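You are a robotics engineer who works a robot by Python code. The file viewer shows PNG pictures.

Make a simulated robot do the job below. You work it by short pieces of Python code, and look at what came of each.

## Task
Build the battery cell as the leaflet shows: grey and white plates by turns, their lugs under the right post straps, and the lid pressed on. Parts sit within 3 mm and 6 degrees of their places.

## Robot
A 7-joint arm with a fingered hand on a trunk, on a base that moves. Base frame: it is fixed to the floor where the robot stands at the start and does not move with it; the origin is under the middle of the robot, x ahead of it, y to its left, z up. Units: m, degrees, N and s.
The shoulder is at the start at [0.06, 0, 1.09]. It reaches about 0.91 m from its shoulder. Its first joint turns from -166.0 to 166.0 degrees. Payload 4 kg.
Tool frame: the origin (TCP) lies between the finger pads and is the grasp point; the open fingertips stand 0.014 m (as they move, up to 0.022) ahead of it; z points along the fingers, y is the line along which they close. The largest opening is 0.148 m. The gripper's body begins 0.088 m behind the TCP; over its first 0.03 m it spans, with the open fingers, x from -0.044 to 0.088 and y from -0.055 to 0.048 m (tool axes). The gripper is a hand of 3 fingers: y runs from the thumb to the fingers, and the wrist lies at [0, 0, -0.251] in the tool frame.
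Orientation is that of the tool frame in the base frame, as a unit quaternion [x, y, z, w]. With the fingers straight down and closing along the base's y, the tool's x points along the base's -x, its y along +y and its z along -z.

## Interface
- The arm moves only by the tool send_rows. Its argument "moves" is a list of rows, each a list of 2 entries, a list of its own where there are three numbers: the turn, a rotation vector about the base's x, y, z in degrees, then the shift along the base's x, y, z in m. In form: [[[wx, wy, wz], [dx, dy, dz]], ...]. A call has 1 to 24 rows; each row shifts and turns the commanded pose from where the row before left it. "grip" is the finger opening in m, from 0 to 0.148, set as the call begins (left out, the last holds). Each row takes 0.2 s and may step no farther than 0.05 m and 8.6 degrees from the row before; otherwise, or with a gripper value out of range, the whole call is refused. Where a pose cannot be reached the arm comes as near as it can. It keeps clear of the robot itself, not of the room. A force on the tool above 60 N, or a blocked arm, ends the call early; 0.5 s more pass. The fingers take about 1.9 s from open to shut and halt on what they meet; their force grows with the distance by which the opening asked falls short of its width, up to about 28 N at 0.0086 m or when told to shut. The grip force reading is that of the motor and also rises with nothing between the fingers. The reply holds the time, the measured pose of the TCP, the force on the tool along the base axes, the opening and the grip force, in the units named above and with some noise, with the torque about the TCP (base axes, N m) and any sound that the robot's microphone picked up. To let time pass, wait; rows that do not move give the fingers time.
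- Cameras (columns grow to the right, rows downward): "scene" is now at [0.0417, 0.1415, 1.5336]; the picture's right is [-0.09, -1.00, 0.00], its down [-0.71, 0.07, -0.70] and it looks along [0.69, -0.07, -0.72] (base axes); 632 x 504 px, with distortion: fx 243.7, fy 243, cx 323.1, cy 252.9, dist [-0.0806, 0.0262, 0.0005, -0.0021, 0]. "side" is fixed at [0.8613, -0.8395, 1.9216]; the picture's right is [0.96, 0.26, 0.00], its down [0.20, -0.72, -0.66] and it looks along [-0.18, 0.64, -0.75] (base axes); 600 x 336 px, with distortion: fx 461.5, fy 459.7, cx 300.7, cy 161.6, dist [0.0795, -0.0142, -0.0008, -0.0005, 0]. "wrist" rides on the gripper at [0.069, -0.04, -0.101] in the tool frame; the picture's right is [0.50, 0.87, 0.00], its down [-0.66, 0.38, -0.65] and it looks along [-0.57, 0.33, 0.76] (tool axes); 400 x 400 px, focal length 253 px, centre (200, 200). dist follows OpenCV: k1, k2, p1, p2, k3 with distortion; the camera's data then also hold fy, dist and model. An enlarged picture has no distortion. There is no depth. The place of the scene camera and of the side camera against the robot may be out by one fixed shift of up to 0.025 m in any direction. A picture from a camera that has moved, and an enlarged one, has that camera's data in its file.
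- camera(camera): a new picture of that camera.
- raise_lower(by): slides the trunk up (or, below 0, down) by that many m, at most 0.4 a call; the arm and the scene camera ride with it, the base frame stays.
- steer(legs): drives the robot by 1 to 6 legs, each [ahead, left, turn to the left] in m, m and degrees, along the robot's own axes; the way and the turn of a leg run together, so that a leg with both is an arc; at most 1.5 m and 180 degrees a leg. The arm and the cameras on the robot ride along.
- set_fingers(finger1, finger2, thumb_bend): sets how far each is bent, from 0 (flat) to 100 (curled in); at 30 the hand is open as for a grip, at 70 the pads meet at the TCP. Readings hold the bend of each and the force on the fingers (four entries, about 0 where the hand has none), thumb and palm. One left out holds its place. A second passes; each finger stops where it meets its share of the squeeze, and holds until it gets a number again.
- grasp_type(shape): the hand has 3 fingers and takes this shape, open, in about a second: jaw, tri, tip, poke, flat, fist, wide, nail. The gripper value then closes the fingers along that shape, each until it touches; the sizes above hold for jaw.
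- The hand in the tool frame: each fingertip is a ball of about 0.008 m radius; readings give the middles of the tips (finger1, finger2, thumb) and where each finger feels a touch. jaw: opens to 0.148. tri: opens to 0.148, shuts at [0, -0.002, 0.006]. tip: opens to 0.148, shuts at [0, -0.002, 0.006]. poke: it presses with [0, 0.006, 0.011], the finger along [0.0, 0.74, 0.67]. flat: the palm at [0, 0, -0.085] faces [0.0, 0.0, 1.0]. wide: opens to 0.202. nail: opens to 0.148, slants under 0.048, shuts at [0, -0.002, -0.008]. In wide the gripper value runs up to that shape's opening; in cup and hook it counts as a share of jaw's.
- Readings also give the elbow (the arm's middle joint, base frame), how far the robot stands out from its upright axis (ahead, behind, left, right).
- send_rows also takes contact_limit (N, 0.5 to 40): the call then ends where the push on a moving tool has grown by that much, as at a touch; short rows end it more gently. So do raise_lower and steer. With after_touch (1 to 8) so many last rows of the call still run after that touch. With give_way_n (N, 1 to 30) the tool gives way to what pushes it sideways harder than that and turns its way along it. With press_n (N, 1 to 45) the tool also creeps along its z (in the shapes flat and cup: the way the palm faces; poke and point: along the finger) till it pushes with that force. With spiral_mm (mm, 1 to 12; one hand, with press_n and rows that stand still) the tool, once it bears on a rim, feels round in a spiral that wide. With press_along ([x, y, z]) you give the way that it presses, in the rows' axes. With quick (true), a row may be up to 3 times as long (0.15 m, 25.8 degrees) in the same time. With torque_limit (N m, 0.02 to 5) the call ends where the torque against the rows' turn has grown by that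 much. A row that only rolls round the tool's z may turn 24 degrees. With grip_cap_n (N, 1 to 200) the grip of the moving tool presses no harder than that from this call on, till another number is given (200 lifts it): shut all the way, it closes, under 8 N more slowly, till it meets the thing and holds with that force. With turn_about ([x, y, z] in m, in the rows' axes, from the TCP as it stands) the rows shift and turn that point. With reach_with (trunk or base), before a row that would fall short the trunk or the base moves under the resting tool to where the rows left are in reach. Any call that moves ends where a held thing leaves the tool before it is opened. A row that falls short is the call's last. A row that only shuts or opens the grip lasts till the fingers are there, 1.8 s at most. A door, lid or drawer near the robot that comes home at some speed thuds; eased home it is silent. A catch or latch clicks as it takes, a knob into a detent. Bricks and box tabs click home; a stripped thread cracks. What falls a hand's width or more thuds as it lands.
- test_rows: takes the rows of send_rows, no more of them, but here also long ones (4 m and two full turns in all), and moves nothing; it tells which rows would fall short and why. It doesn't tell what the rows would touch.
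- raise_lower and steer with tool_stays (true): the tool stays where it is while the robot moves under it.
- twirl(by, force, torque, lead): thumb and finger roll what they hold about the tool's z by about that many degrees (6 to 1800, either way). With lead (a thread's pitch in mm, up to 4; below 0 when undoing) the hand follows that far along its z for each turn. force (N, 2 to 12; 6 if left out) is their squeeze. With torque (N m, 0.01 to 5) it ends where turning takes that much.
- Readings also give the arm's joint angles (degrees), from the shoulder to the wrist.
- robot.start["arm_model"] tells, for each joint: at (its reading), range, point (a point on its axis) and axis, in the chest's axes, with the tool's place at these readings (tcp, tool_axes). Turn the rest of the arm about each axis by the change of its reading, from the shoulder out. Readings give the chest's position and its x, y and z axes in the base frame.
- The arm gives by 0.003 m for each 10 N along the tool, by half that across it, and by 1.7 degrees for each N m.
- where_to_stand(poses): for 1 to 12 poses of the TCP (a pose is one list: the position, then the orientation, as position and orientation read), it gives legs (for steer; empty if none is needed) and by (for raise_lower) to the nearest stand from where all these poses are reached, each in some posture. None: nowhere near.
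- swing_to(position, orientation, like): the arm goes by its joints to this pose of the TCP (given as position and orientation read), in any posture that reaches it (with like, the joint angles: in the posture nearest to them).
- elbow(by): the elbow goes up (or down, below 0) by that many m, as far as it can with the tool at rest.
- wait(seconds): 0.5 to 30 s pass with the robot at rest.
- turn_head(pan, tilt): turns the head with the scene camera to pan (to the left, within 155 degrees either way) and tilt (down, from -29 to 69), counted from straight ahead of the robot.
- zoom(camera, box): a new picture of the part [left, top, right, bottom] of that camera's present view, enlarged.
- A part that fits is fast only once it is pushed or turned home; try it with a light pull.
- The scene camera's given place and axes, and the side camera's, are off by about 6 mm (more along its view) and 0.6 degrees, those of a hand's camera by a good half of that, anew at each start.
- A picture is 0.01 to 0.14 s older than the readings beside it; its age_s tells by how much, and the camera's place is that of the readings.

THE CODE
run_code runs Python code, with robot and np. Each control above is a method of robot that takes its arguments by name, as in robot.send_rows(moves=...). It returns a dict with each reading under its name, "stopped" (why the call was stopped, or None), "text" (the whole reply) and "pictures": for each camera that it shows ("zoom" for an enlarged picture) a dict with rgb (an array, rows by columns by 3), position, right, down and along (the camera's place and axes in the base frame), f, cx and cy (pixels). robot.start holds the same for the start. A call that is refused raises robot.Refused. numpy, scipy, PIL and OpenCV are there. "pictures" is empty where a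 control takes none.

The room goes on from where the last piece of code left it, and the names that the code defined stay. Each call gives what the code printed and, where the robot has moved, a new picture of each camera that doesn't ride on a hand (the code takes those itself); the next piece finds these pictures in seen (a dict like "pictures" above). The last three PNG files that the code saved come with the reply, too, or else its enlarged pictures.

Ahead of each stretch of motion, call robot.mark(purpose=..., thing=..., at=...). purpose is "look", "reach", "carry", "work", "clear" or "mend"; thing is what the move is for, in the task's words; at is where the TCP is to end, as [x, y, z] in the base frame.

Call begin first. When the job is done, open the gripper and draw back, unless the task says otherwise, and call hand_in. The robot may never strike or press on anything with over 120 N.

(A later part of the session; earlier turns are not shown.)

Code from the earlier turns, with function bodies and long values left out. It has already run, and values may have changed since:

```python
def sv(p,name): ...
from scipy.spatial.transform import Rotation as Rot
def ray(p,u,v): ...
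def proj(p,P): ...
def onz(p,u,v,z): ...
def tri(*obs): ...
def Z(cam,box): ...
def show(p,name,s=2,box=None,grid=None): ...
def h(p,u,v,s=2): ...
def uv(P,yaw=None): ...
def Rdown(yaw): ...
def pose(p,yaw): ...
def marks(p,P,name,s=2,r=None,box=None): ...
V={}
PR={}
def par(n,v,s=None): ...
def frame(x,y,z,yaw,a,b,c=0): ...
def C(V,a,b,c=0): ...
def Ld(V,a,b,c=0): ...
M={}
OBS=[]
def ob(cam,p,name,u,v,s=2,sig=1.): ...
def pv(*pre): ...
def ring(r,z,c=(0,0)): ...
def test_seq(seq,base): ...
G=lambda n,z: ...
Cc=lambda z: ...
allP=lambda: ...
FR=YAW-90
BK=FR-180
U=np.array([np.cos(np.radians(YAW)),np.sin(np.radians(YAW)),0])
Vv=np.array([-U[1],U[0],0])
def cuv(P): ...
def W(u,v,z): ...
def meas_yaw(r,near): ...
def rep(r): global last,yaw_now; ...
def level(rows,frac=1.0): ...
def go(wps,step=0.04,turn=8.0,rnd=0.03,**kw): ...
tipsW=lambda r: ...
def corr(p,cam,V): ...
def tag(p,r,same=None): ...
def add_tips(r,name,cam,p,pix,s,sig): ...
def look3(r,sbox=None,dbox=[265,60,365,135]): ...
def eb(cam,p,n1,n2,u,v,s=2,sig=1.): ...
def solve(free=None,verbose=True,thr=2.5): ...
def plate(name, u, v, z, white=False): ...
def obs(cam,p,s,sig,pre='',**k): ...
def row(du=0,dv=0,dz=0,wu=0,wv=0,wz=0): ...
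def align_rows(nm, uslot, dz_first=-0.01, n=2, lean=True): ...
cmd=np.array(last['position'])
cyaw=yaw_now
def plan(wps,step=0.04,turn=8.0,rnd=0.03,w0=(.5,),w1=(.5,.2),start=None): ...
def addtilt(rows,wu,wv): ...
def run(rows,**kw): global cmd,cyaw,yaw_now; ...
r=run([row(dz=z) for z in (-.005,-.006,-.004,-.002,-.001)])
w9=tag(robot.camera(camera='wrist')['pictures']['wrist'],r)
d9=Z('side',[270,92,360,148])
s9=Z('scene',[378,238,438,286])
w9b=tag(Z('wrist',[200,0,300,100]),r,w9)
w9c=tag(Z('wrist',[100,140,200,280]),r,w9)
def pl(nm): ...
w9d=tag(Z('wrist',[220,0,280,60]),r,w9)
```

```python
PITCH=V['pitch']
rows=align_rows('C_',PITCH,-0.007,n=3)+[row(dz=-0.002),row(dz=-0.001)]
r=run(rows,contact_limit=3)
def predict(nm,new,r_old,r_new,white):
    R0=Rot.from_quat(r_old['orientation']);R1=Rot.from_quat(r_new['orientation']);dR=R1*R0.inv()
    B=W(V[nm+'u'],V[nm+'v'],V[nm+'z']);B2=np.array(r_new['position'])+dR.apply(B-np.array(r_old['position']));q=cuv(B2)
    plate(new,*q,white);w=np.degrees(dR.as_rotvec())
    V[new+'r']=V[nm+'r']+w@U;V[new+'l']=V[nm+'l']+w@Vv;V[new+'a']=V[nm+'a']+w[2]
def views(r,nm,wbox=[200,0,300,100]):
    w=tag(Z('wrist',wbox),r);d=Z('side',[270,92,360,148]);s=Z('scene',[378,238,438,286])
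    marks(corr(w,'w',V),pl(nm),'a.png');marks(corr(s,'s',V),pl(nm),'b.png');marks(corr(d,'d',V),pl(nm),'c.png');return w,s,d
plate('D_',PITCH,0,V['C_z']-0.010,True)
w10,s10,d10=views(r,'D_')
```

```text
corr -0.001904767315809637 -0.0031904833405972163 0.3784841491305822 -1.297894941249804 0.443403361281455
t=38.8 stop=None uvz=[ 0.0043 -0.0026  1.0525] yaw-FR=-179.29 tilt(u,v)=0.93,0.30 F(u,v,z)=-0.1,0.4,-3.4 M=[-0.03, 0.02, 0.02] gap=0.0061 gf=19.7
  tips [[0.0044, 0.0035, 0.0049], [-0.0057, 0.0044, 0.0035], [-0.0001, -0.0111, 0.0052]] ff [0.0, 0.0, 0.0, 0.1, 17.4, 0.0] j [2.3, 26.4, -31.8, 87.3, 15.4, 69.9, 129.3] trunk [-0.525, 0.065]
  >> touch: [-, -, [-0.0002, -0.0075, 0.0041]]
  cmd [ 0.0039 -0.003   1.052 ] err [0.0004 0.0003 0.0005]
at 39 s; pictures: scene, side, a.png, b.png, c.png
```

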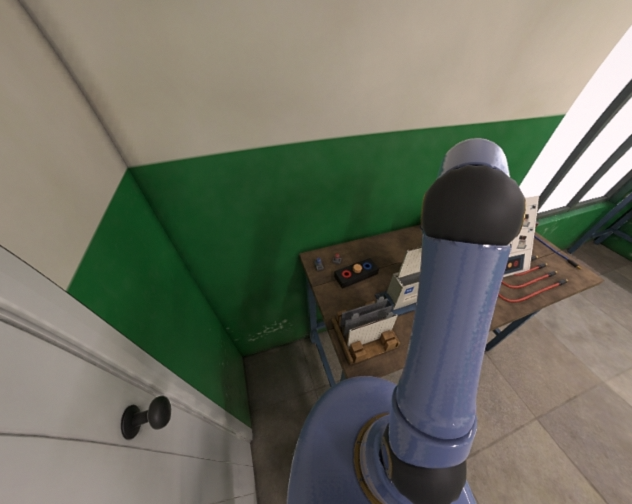

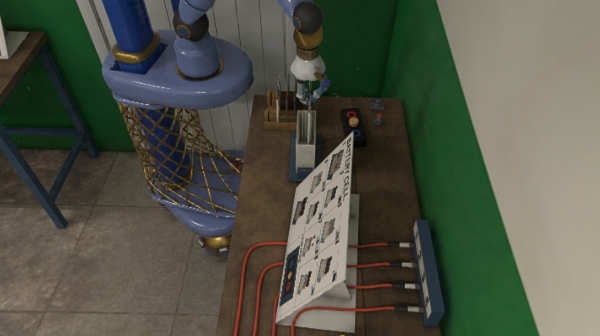

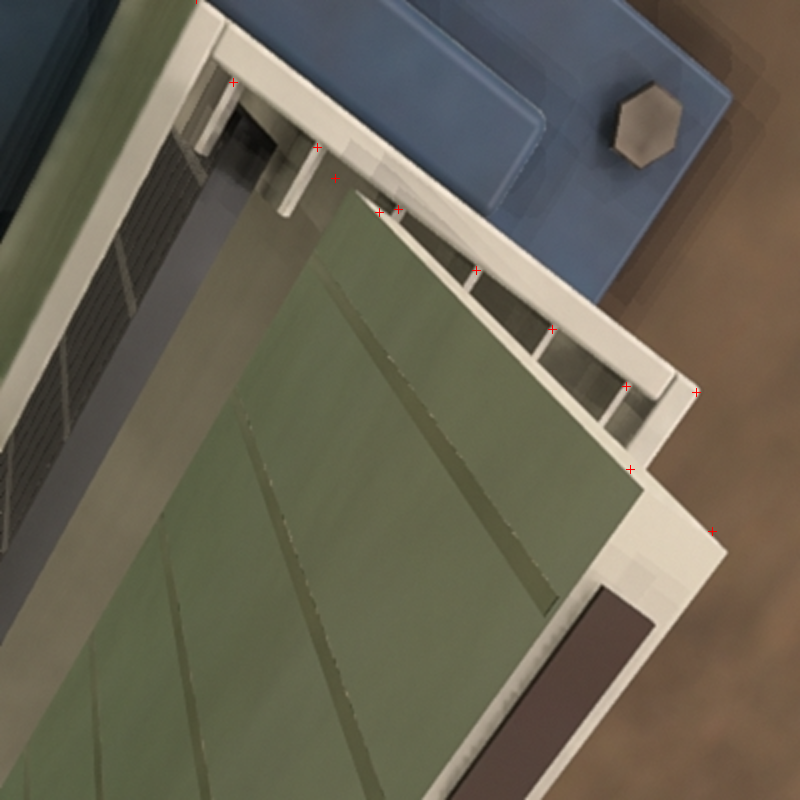

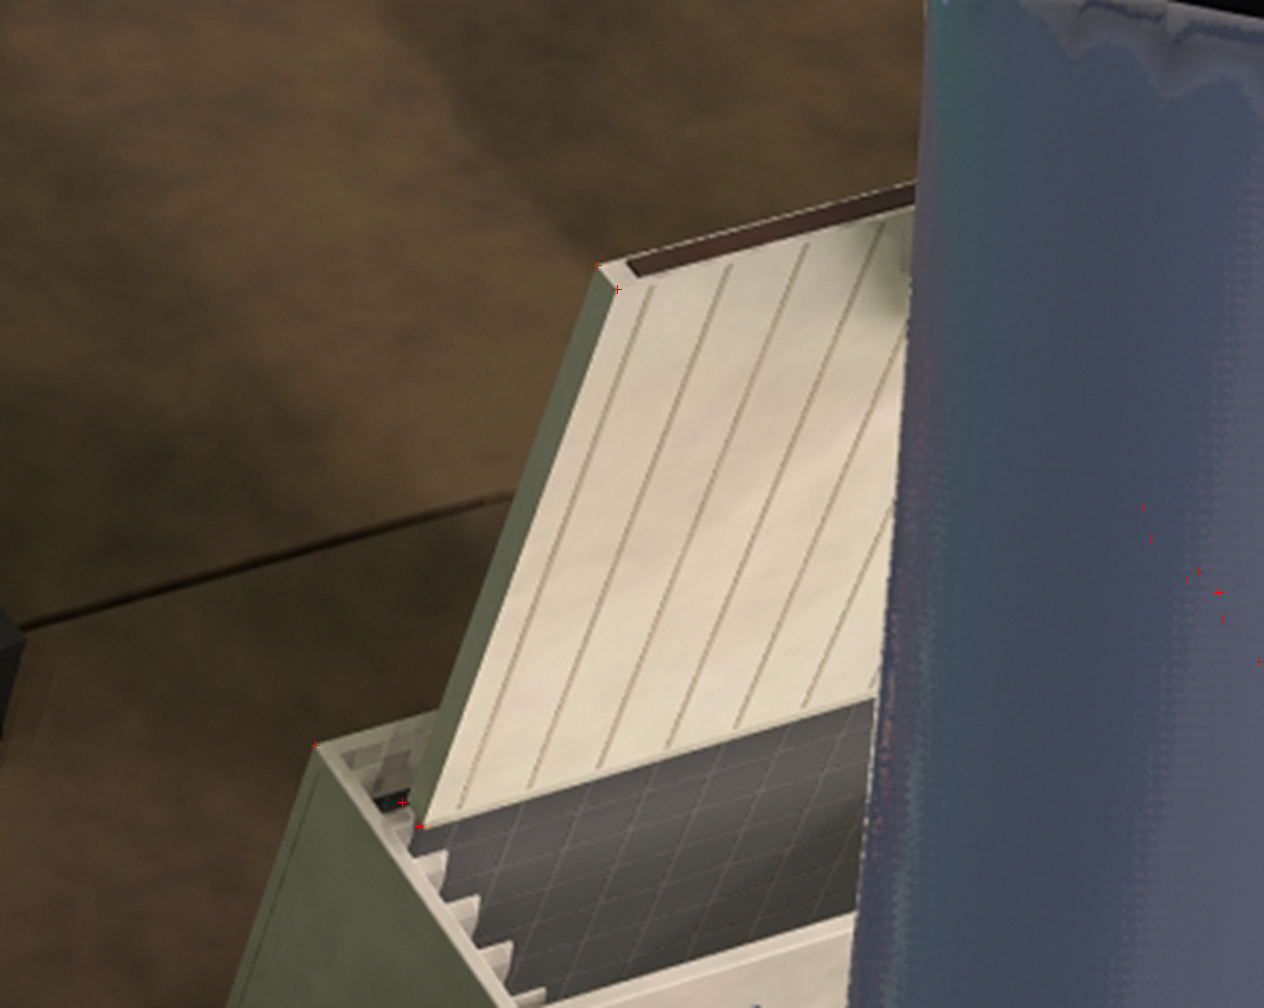

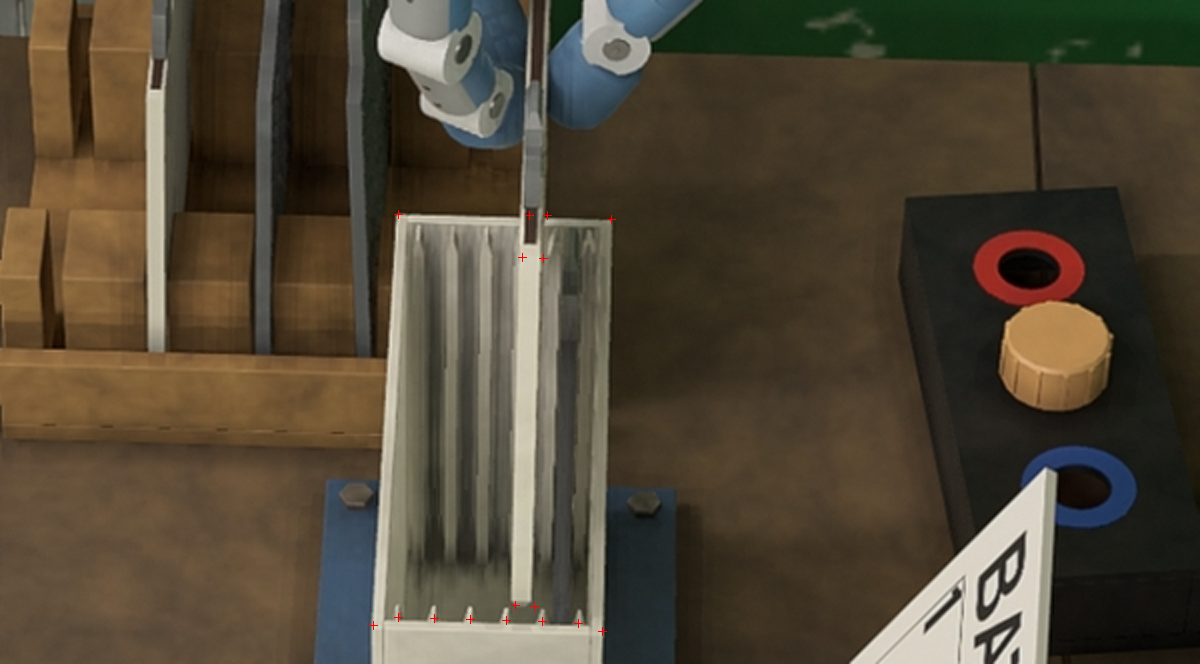

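```python
obs('w',w10,2,2.,'D_',TRb=(644,490),TRf=(728,551),BRb=(356,192),cFR=(701,391),ribR0=(237,79),ribR1=(321,143),boltFR=(647,125))
obs('s',s10,2,1.5,'D_',TLf=(616,288),TLb=(597,264),BLf=(425,827),BLb=(409,804))
obs('d',d10,2,1.5,'D_',BRm=(521,601),TRm=(530,248));eb('d',d10,'D_TLm','D_TRm',537,20)
solve(['D_',f"n{w10['id']}_"]);pv('D_')
du=(PITCH-V['D_u'])*0.7;dv=-V['D_v']*0.7
assert abs(du)<0.002 and abs(dv)<0.001
r=run([row(du/2,dv/2,-0.0015)]*2+[row(dz=-0.002)]*6,contact_limit=3.5)
if not r['stopped']:
    dz=0.949-cmd[2];n=18
    r=run([row(0,0,dz/n) for _ in range(n)],contact_limit=4)
d7=Z('side',[270,92,360,148]);show(d7,'a.png')
s7=Z('scene',[378,248,438,296]);show(s7,'b.png')
```

```text
rms 0.7196810400155412
  big 132 d cBR [-0.8  2.9]
  big 186 d C_BRm [-0.8 -3. ]
  big 195 w D_BRb [-1.8 -2.1]
D_u=0.0077±0.0002, D_v=0.0001±0.0002, D_z=0.9404±0.0002, D_a=-0.0220±0.1039, D_l=0.3173±0.0938, D_r=-0.2467±0.0875
t=40.9 stop=None uvz=[ 0.0057 -0.0037  1.0375] yaw-FR=-179.29 tilt(u,v)=0.93,0.30 F(u,v,z)=-0.1,0.1,-3.0 M=[-0.01, 0.01, -0.02] gap=0.0061 gf=19.1
  tips [[0.0044, 0.0035, 0.0049], [-0.0057, 0.0044, 0.0035], [-0.0001, -0.0111, 0.0052]] ff [0.1, 0.0, 0.0, 0.0, 17.5, 0.1] j [2.4, 27.3, -31.5, 88.7, 16.0, 67.8, 128.8] trunk [-0.525, 0.065]
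  >> touch: [-, -, [0.0, -0.0066, 0.005]]
  cmd [ 0.0048 -0.0031  1.037 ] err [ 0.0009 -0.0006  0.0005]
t=45.0 stop=None uvz=[ 0.0034 -0.0032  0.9481] yaw-FR=-179.29 tilt(u,v)=0.93,0.30 F(u,v,z)=-0.4,0.2,-2.7 M=[-0.01, 0.04, -0.01] gap=0.0061 gf=20.1
  tips [[0.0044, 0.0035, 0.0049], [-0.0057, 0.0044, 0.0035], [-0.0001, -0.0111, 0.0052]] ff [0.0, 0.0, 0.0, 0.0, 17.5, 0.0] j [3.9, 33.4, -29.1, 96.0, 20.2, 55.1, 125.2] trunk [-0.525, 0.065]
  >> touch: [-, -, [0.0, -0.0069, 0.0052]]
  cmd [ 0.0048 -0.0031  0.949 ] err [-0.0013 -0.0001 -0.0009]
at 45 s; pictures: scene, side, a.png, b.png
```

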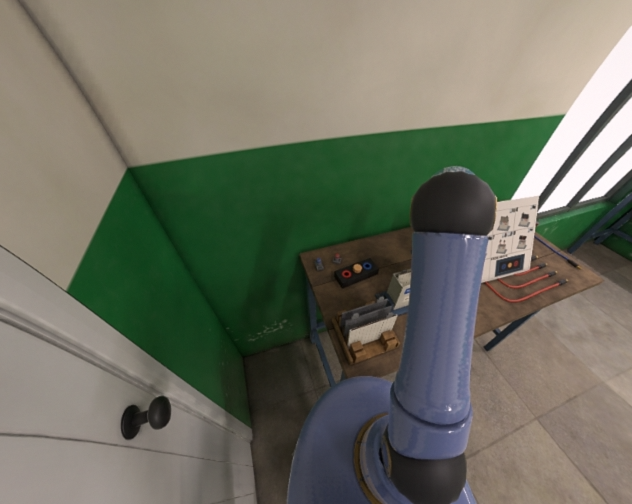

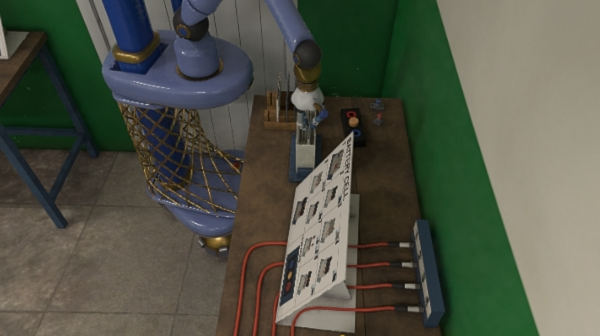

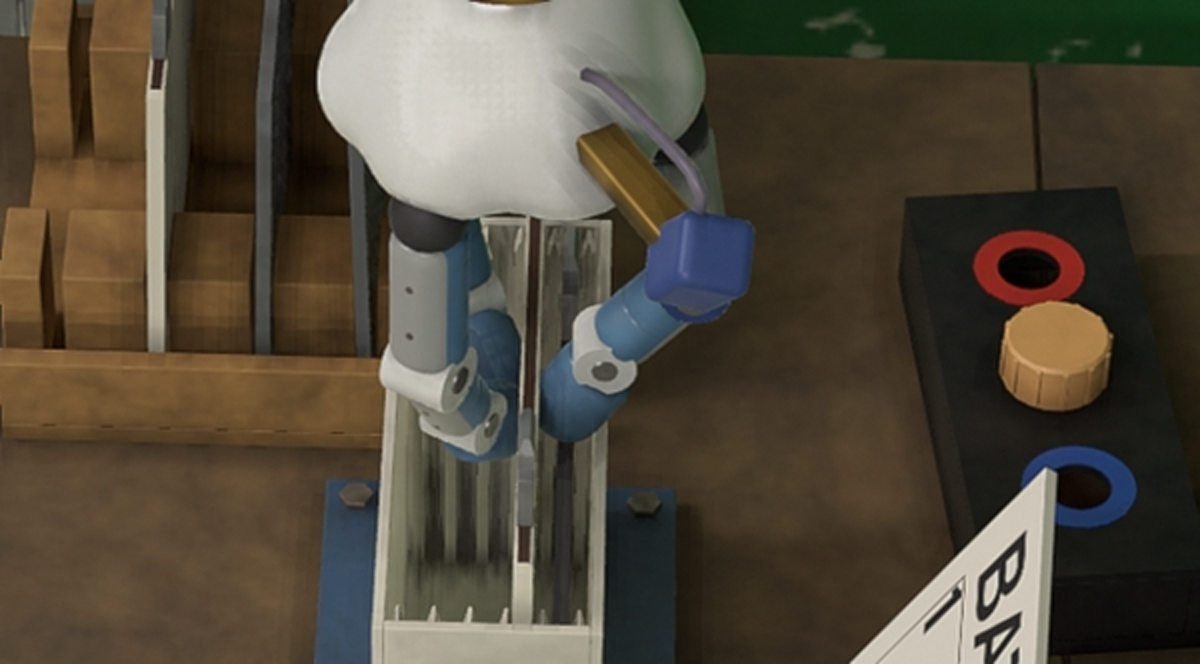

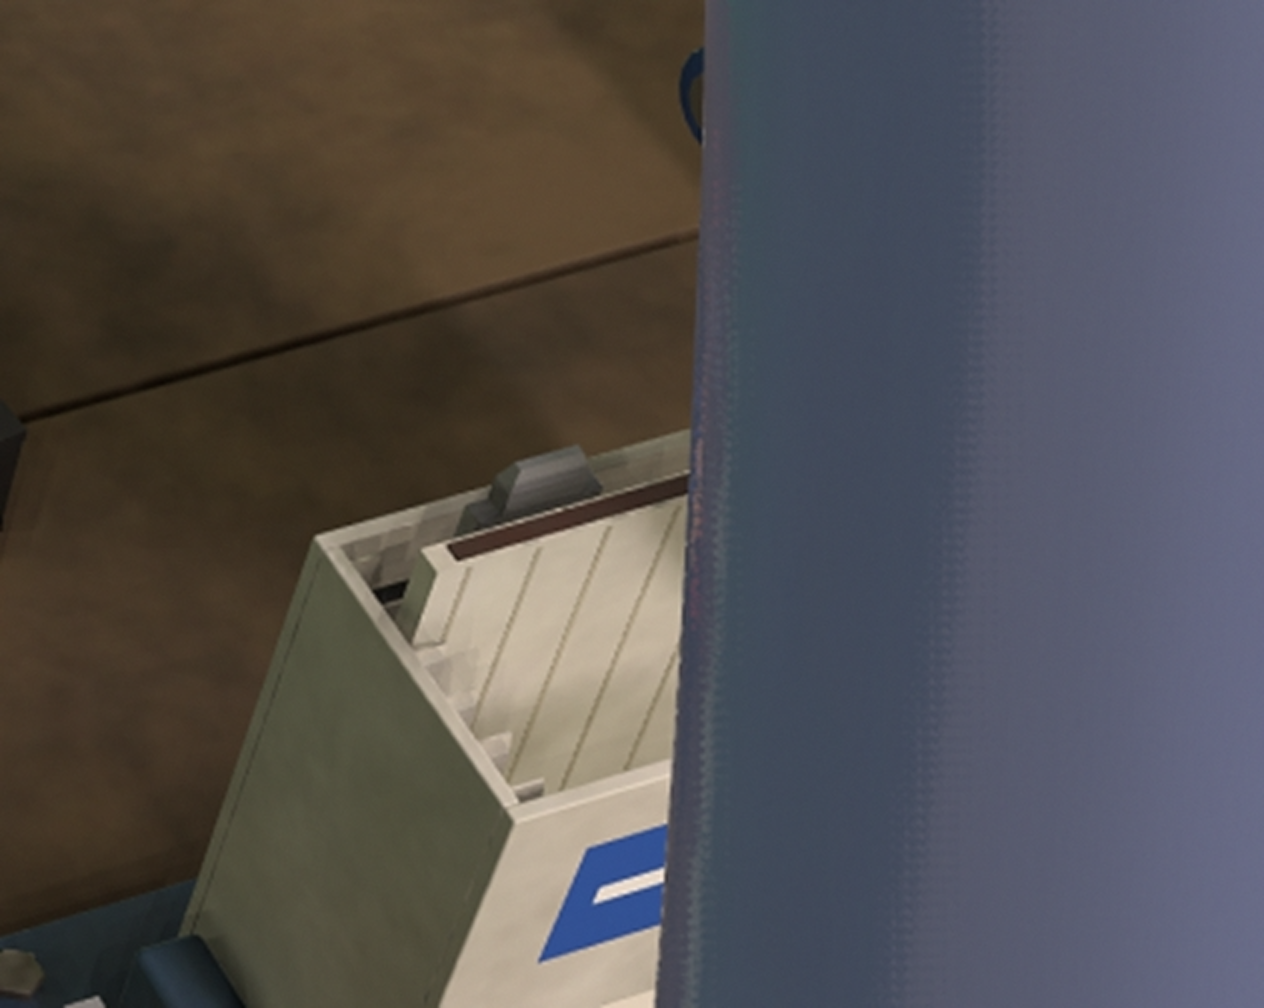

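```python
robot.mark(purpose='clear',thing='white plate',at=list(map(float,cmd)))
r=run([row()],grip=0.016)
tgt=W(V['G4u']-0.0033,V['G4v']-0.006,0.950)
robot.mark(purpose='reach',thing='grey plate',at=list(map(float,tgt-[0,0,0.03])))
rows=addtilt(plan([(np.r_[cmd[:2],0.995],BK),(tgt+[0,0,.045],BK),(tgt,BK)],rnd=0.025,w1=(.6,.3,.12,.05)),-0.35,1.1)
print(robot.test_rows(moves=rows)['text'])
r=run(rows)
d8=Z('side',[250,60,340,110]);marks(corr(d8,'d',V),np.vstack([tipsW(r),M['G4R'](V),M['G4L'](V)]),'a.png')
d8b=Z('side',[270,92,360,148]);show(d8b,'b.png')
w11=tag(robot.camera(camera='wrist')['pictures']['wrist'],r);marks(corr(w11,'w',V),np.array([M[n](V) for n in ['G4R','G4L','G3R','G3L']]),'c.png',s=3)
```

```text
t=46.1 stop=None uvz=[ 0.0037 -0.0032  0.9478] yaw-FR=-179.38 tilt(u,v)=1.16,0.20 F(u,v,z)=0.2,0.7,0.1 M=[-0.03, -0.02, 0.0] gap=0.0162 gf=0.1
  tips [[0.0131, 0.0068, 0.0054], [-0.0124, 0.0074, 0.005], [0.0005, -0.0163, 0.006]] ff [0.1, 0.0, 0.0, 0.0, 0.1, 0.0] j [4.0, 33.5, -29.1, 95.9, 20.2, 55.1, 125.2] trunk [-0.525, 0.065]
  cmd [ 0.0048 -0.0031  0.949 ] err [-0.001  -0.0002 -0.0012]
every row is in reach
fingertips at the last pose, as now bent (base frame): [[0.531, 0.309, 0.945], [0.525, 0.335, 0.945], [0.55, 0.327, 0.944]]
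t=48.6 stop=None uvz=[-0.0488  0.1981  0.9508] yaw-FR=-179.79 tilt(u,v)=0.16,-0.02 F(u,v,z)=0.1,0.5,-0.7 M=[0.01, 0.01, 0.0] gap=0.0165 gf=0.0
  tips [[0.0129, 0.0086, 0.0056], [-0.0124, 0.0074, 0.005], [0.0005, -0.0163, 0.006]] ff [0.0, 0.0, 0.1, 0.0, 0.1, 0.1] j [-22.7, 12.1, -28.6, 126.4, 8.5, 43.2, 154.7] trunk [-0.525, 0.065]
  cmd [-0.0459  0.199   0.95  ] err [-0.003  -0.0008  0.0008]
at 49 s; pictures: scene, side, a.png, b.png, c.png
```

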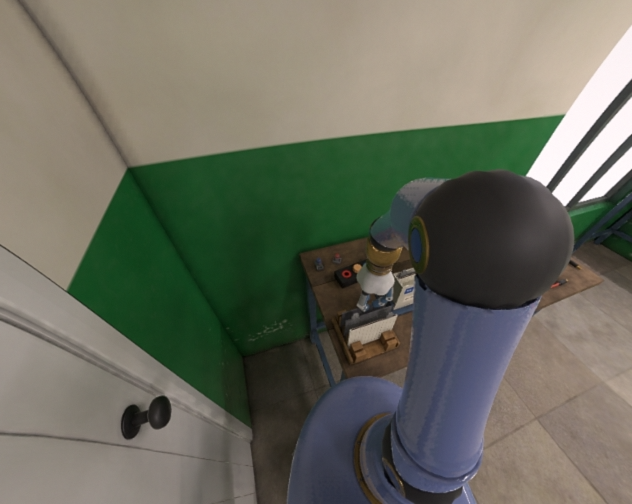

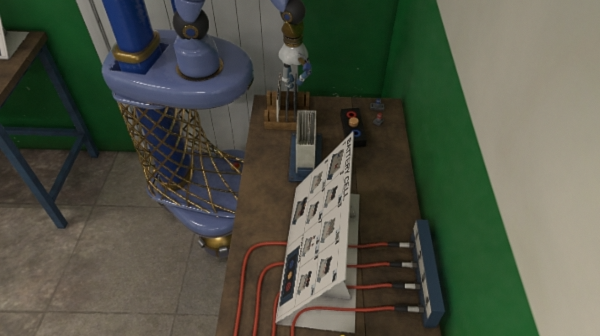

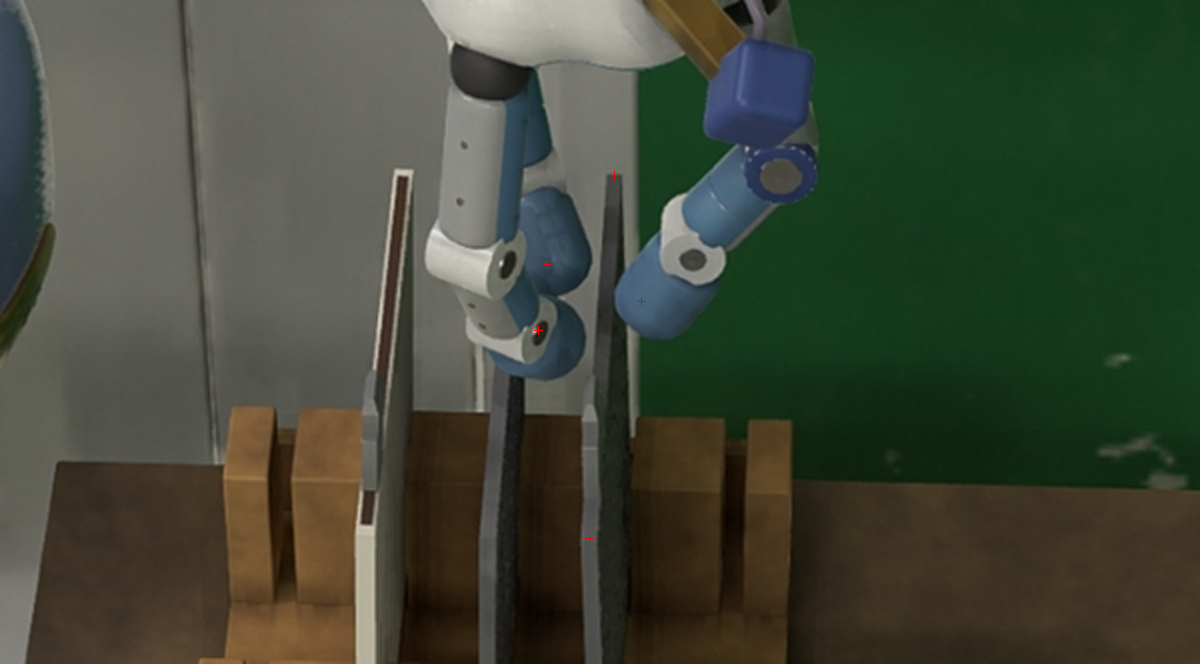

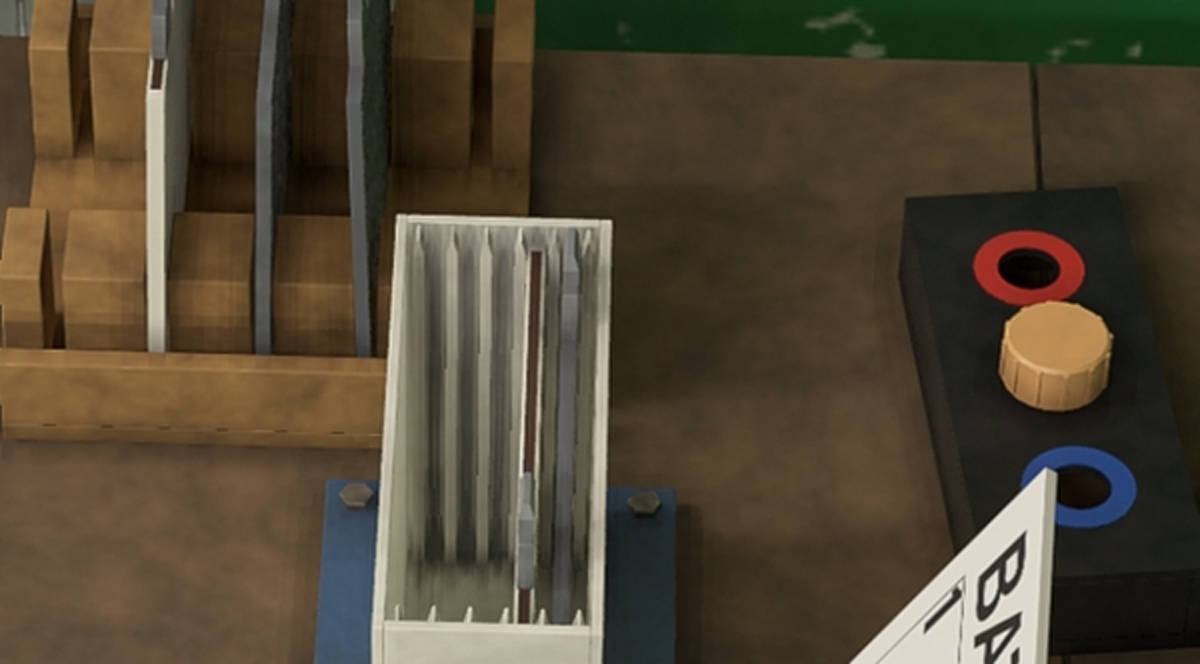

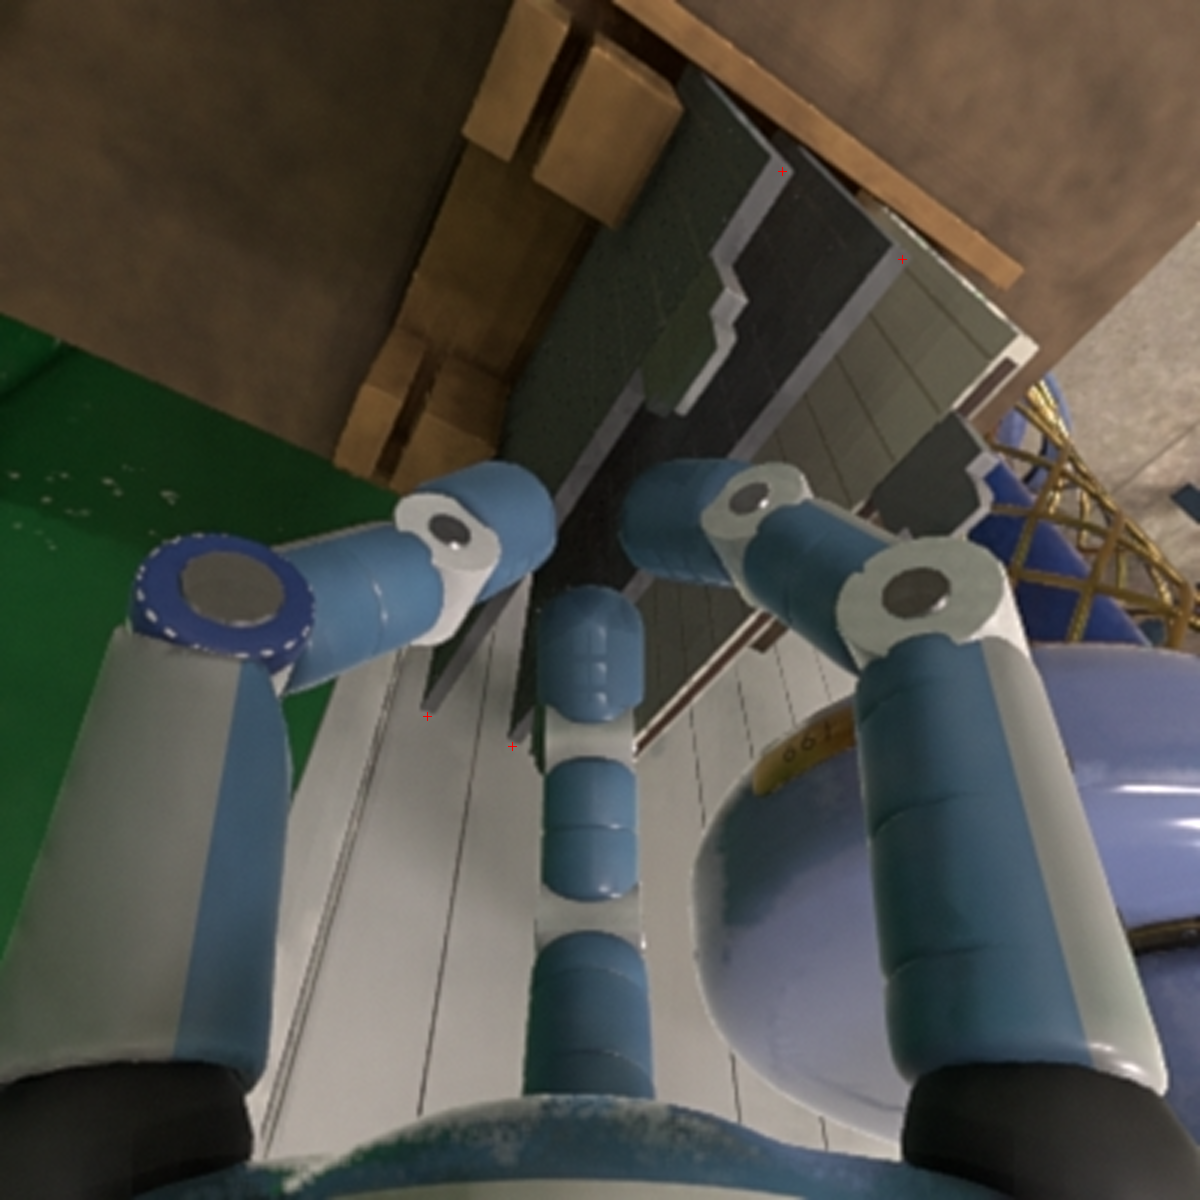

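```python
rows=[row(0,0,-0.009)]*2+[row(dz=-0.005),row(dz=-0.004),row(dz=-0.003)]
r=run(rows,contact_limit=4)
if not r['stopped']:
    r=run([row()],grip=0.0,grip_cap_n=20)
d8=Z('side',[250,60,340,110]);marks(corr(d8,'d',V),np.vstack([tipsW(r),M['G4R'](V),M['G4L'](V)]),'a.png')
```

```text
t=50.4 stop=None uvz=[-0.0473  0.1992  0.9215] yaw-FR=-179.79 tilt(u,v)=-0.07,0.09 F(u,v,z)=0.6,-1.0,0.2 M=[0.03, 0.01, 0.0] gap=0.0164 gf=0.0
  tips [[0.0129, 0.0086, 0.0056], [-0.0137, 0.007, 0.006], [0.0005, -0.0163, 0.006]] ff [0.0, 0.5, 0.1, 0.1, 0.0, 0.1] j [-21.1, 16.2, -27.2, 128.0, 12.1, 38.1, 151.6] trunk [-0.525, 0.065]
  >> touch: [-, [-0.0397, 0.0236, -0.0187], -]
  cmd [-0.0459  0.199   0.92  ] err [-0.0015  0.0002  0.0015]
t=51.5 stop=None uvz=[-0.046   0.1993  0.9211] yaw-FR=-179.79 tilt(u,v)=-0.07,0.09 F(u,v,z)=0.3,-0.9,0.6 M=[0.03, 0.0, -0.05] gap=0.0064 gf=20.1
  tips [[0.0059, 0.0031, 0.0052], [-0.0057, 0.0033, 0.0052], [-0.0004, -0.0127, 0.0045]] ff [0.0, 0.1, 0.0, 0.1, 6.6, 0.0] j [-21.1, 16.3, -27.2, 128.0, 12.2, 38.0, 151.6] trunk [-0.525, 0.065]
  >> touch: [-, -, [0.0002, -0.0075, 0.0048]]
  cmd [-0.0459  0.199   0.92  ] err [-0.0001  0.0003  0.0011]
at 52 s; pictures: scene, side, a.png
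```

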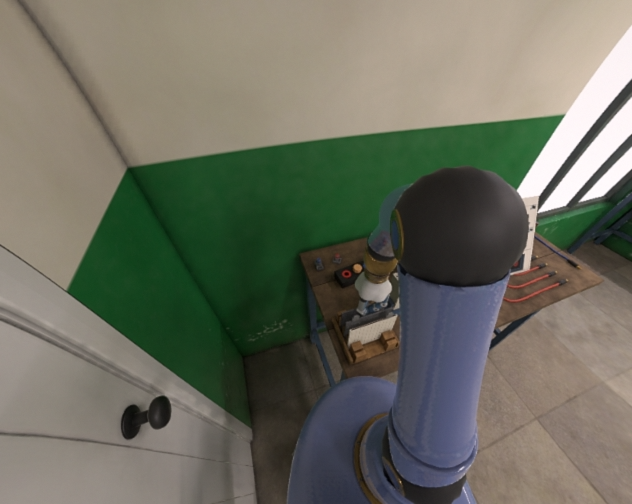

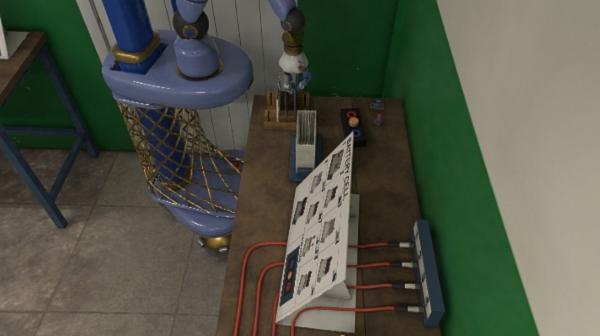

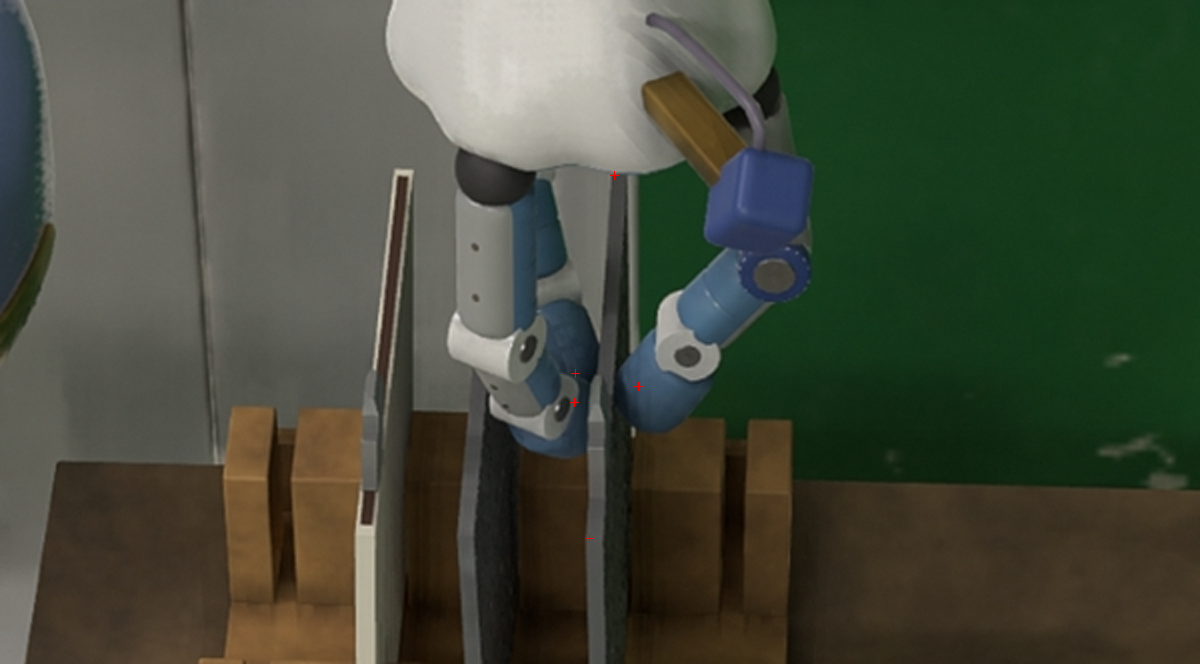

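```python
r=run([row(dz=-0.0003),row()],grip=0.0)
assert r['grasp_force']>15 and r['finger_gap']>0.003 and r['finger forces'][4]>12
tgt=W(0.004,0.006,1.062)
robot.mark(purpose='carry',thing='grey plate',at=list(map(float,W(0.004,0.006,0.945))))
rows=[row(0.0004,0,z) for z in (0.004,0.008,0.014,0.02)]+[row(dz=z) for z in (0.028,0.034,0.03,0.018,0.008)]
p1=cmd+np.sum([x[1] for x in rows],axis=0);print(p1)
rows2=plan([(tgt+[0,0,0.018],FR)],turn=8.5,w0=(.4,),w1=(.55,.2),start=(p1,cyaw))
rows=rows+rows2+[row(dz=z) for z in (-.005,-.006,-.004,-.002,-.001)]
r=run(rows[:14]);
if not r['stopped']: r=run(rows[14:])
plate('E_',0,0,0.948)
w12,s12,d12=views(r,'E_')
w12c=tag(Z('wrist',[100,140,200,280]),r,w12)
```

```text
t=52.1 stop=None uvz=[-0.0459  0.1993  0.9206] yaw-FR=-179.79 tilt(u,v)=0.09,0.07 F(u,v,z)=0.4,0.3,-0.3 M=[-0.02, 0.0, 0.01] gap=0.0058 gf=19.6
  tips [[0.0045, 0.0031, 0.0051], [-0.0042, 0.0033, 0.0049], [-0.0003, -0.0123, 0.0045]] ff [0.0, 0.0, 0.0, 0.0, 17.3, 0.1] j [-21.1, 16.4, -27.1, 128.0, 12.3, 37.8, 151.5] trunk [-0.525, 0.065]
  >> touch: [-, -, [0.0002, -0.0067, 0.0055]]
  cmd [-0.0459  0.199   0.9197] err [-0.      0.0003  0.0009]
[0.5376 0.3239 1.0837]
t=55.3 stop=None uvz=[-0.0347  0.162   1.0823] yaw-FR=-144.09 tilt(u,v)=0.00,0.00 F(u,v,z)=0.7,-0.2,-3.1 M=[-0.01, 0.0, 0.02] gap=0.0058 gf=19.3
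  tips [[0.0045, 0.0031, 0.0051], [-0.0042, 0.0033, 0.0049], [-0.0003, -0.0123, 0.0045]] ff [0.0, 0.1, 0.1, 0.0, 16.7, 0.0] j [-20.8, 4.0, -30.6, 109.0, 2.4, 67.5, 120.0] trunk [-0.525, 0.065]
  >> touch: [-, -, [-0.0001, -0.0067, 0.0054]]
  cmd [-0.0347  0.1606  1.083 ] err [-0.      0.0014 -0.0007]
t=60.4 stop=None uvz=[0.0035 0.006  1.0607] yaw-FR=0.05 tilt(u,v)=0.21,-0.27 F(u,v,z)=-0.4,0.6,-2.9 M=[0.06, 0.02, 0.02] gap=0.0058 gf=20.2
  tips [[0.0045, 0.0031, 0.0051], [-0.0042, 0.0033, 0.0049], [-0.0003, -0.0123, 0.0045]] ff [0.0, 0.0, 0.0, 0.0, 16.8, 0.1] j [11.8, 23.3, -16.5, 87.3, 6.8, 70.3, -43.0] trunk [-0.525, 0.065]
  >> touch: [-, -, [-0.0003, -0.0073, 0.0044]]
  cmd [0.004 0.006 1.062] err [-0.0005 -0.     -0.0013]
at 60 s; pictures: scene, side, a.png, b.png, c.png
```

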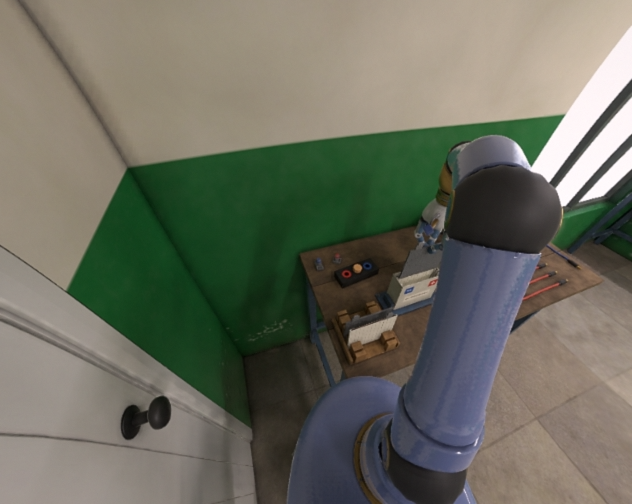

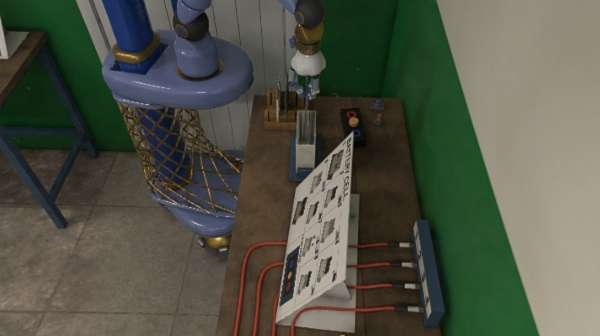

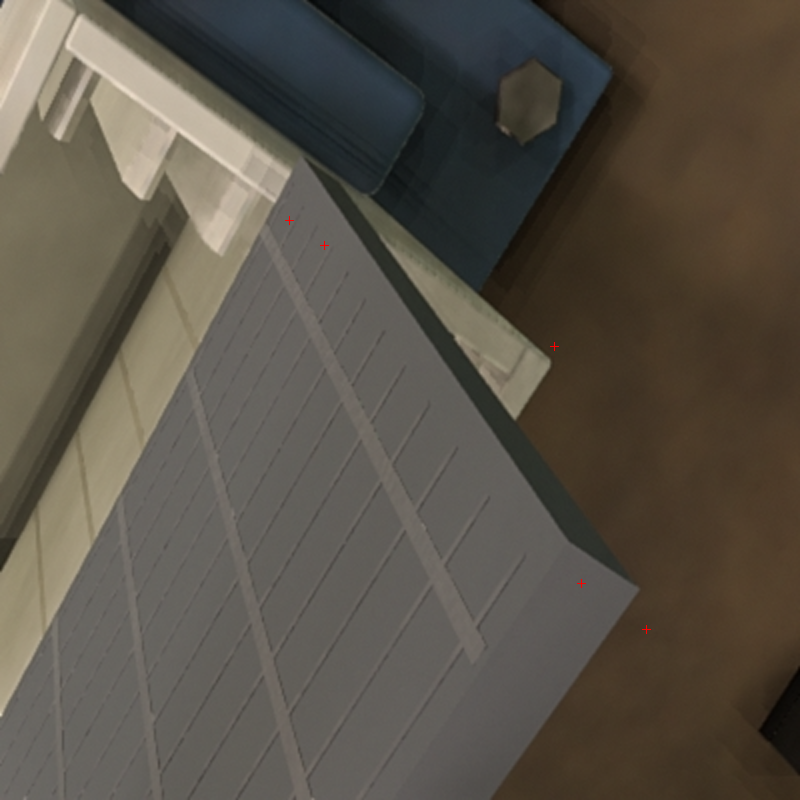

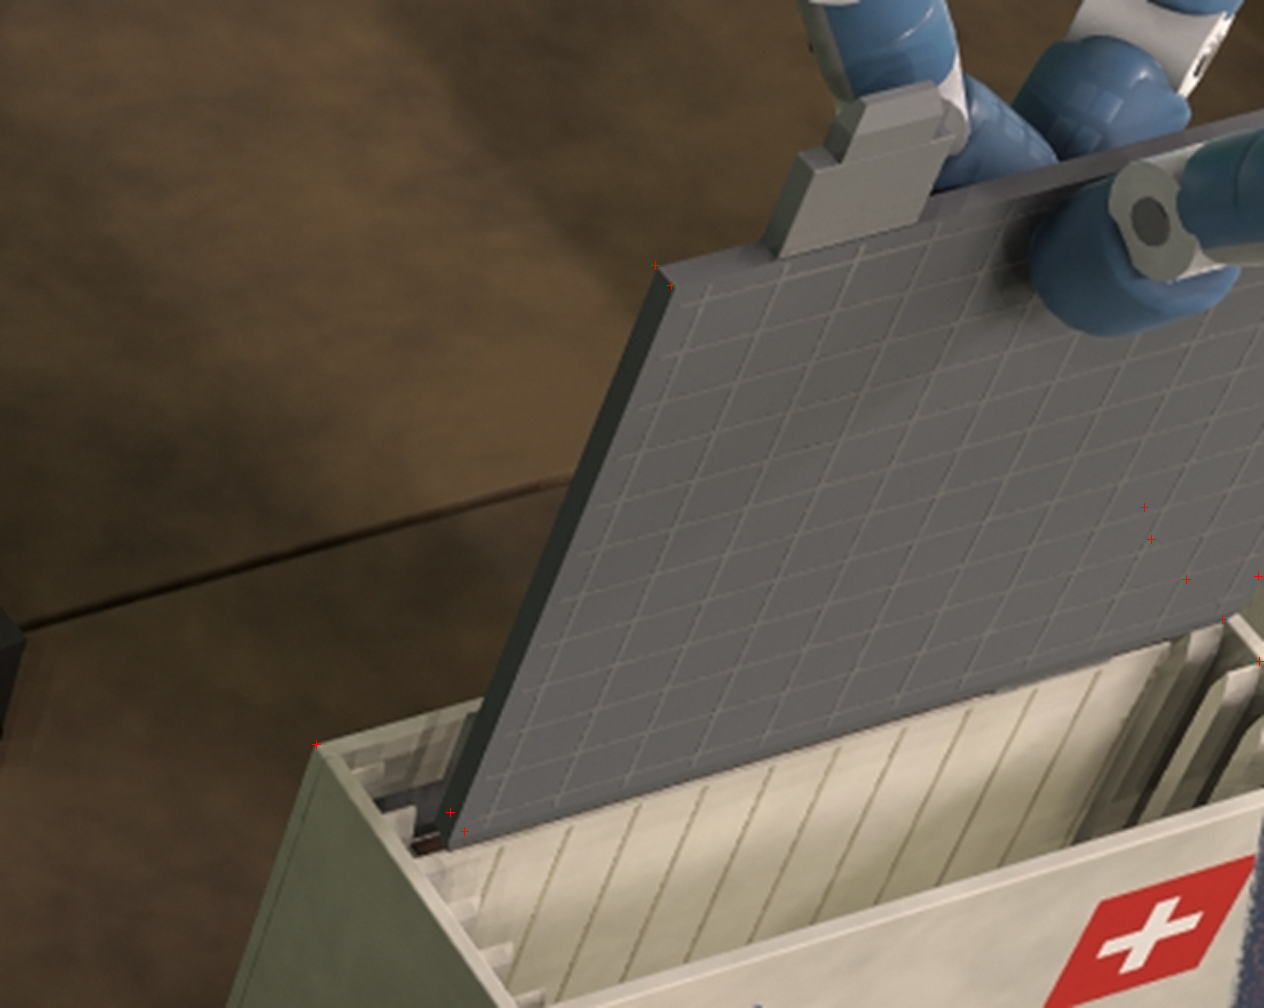

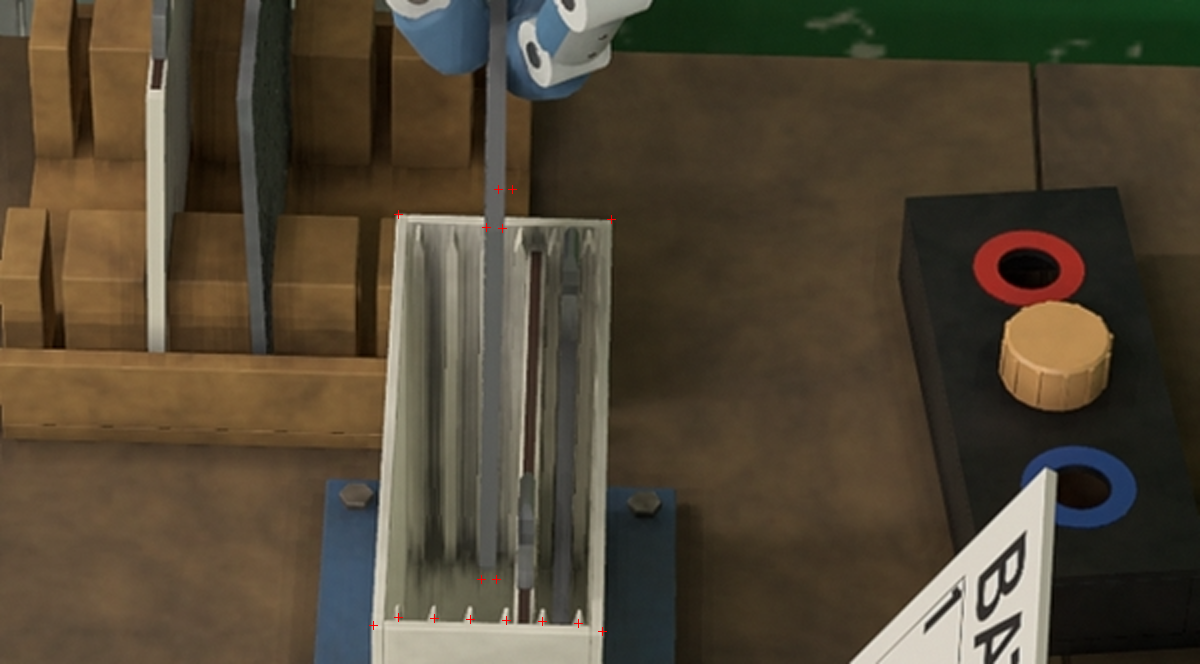

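```python
for n in list(PR):
    if n[0]=='n' and n[-1] in '345': PR[n]=(0,.0009)
_tag=tag
def tag(p,r,same=None):
    _tag(p,r,same)
    if same is None:
        for k in (3,4,5): PR[f"n{p['id']}_{k}"]=(0,.0009)
    return p
for i in range(6):
    M[f'ribL{i}']=lambda V,i=i:C(V,(2.5-i)*V['pitch'],(V['cL']/2-V['wall']),V['ribz'])
obs('w',w12,2,2.,'E_',TLf=(568,541),TLb=(639,589),BLf=(302,158),cBL=(552,363),boltBL=(529,99))
obs('s',s12,2,1.5,'E_',TLf=(675,287),TLb=(660,266),BLf=(451,847),BLb=(437,826),cBL=(316,745))
obs('d',d12,2,1.5,'E_',BRm=(487,571));eb('d',d12,'E_TLm','E_TRm',497,30)
eb('s',s12,'E_BLf','E_BRf',1200,627,2,1.5);eb('s',s12,'E_TLb','E_TRb',1250,114,2,1.5)
solve();pv('E_',f"n{w12['id']}_",'c','p')
marks(corr(w12,'w',V),np.vstack([pl('E_')]+[M[f'ribL{i}'](V) for i in range(6)]),'a.png');marks(corr(w12c,'w',V),pl('E_'),'b.png')
```

```text
rms 1.3527053449181468
  big 132 d cBR [-0.8  2.7]
  big 139 s cFL [0.7 2.5]
  big 186 d C_BRm [-0.9 -3.1]
  big 206 w E_TLf [ 1.2 -3.2]
  big 207 w E_TLb [-1.  -3.3]
  big 208 w E_BLf [-5.1 21. ]
  big 209 w cBL [ 0.3 -6. ]
  big 211 s E_TLf [-2.4  3.2]
  big 212 s E_TLb [-3.4  3.9]
  big 213 s E_BLf [ 5.2 -6.4]
  big 214 s E_BLb [ 5.2 -5.5]
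  big 216 d E_BRm [-0.5  3.4]
  bigE 6 s E_BLf E_BRf 3.7
cx=0.6265±0.0003, cy=0.1405±0.0003, cz=0.9348±0.0007, cyaw=13.3336±0.0542, cL=0.1509±0.0001, cW=0.0564±0.0001, cH=0.1274±0.0003, pz=0.9231±0.0007, pW=0.1432±0.0001, postz=0.8373±0.0008, capH=0.0148±0.0003, pH=0.1152±0.0002, pTg=0.0038±0.0001, pTw=0.0047±0.0001, pitch=0.0089±0.0000, E_u=-0.0007±0.0004, E_v=0.0014±0.0009, E_z=0.9479±0.0008, E_a=0.0698±0.2993, E_l=-0.2475±0.2411, E_r=0.2720±0.3559, n9_0=0.1993±0.1029, n9_1=0.2695±0.1174, n9_2=0.1206±0.1388, n9_3=0.0003±0.0006, n9_4=-0.0002±0.0005, n9_5=0.0008±0.0010
at 60 s; pictures: a.png, b.png
```

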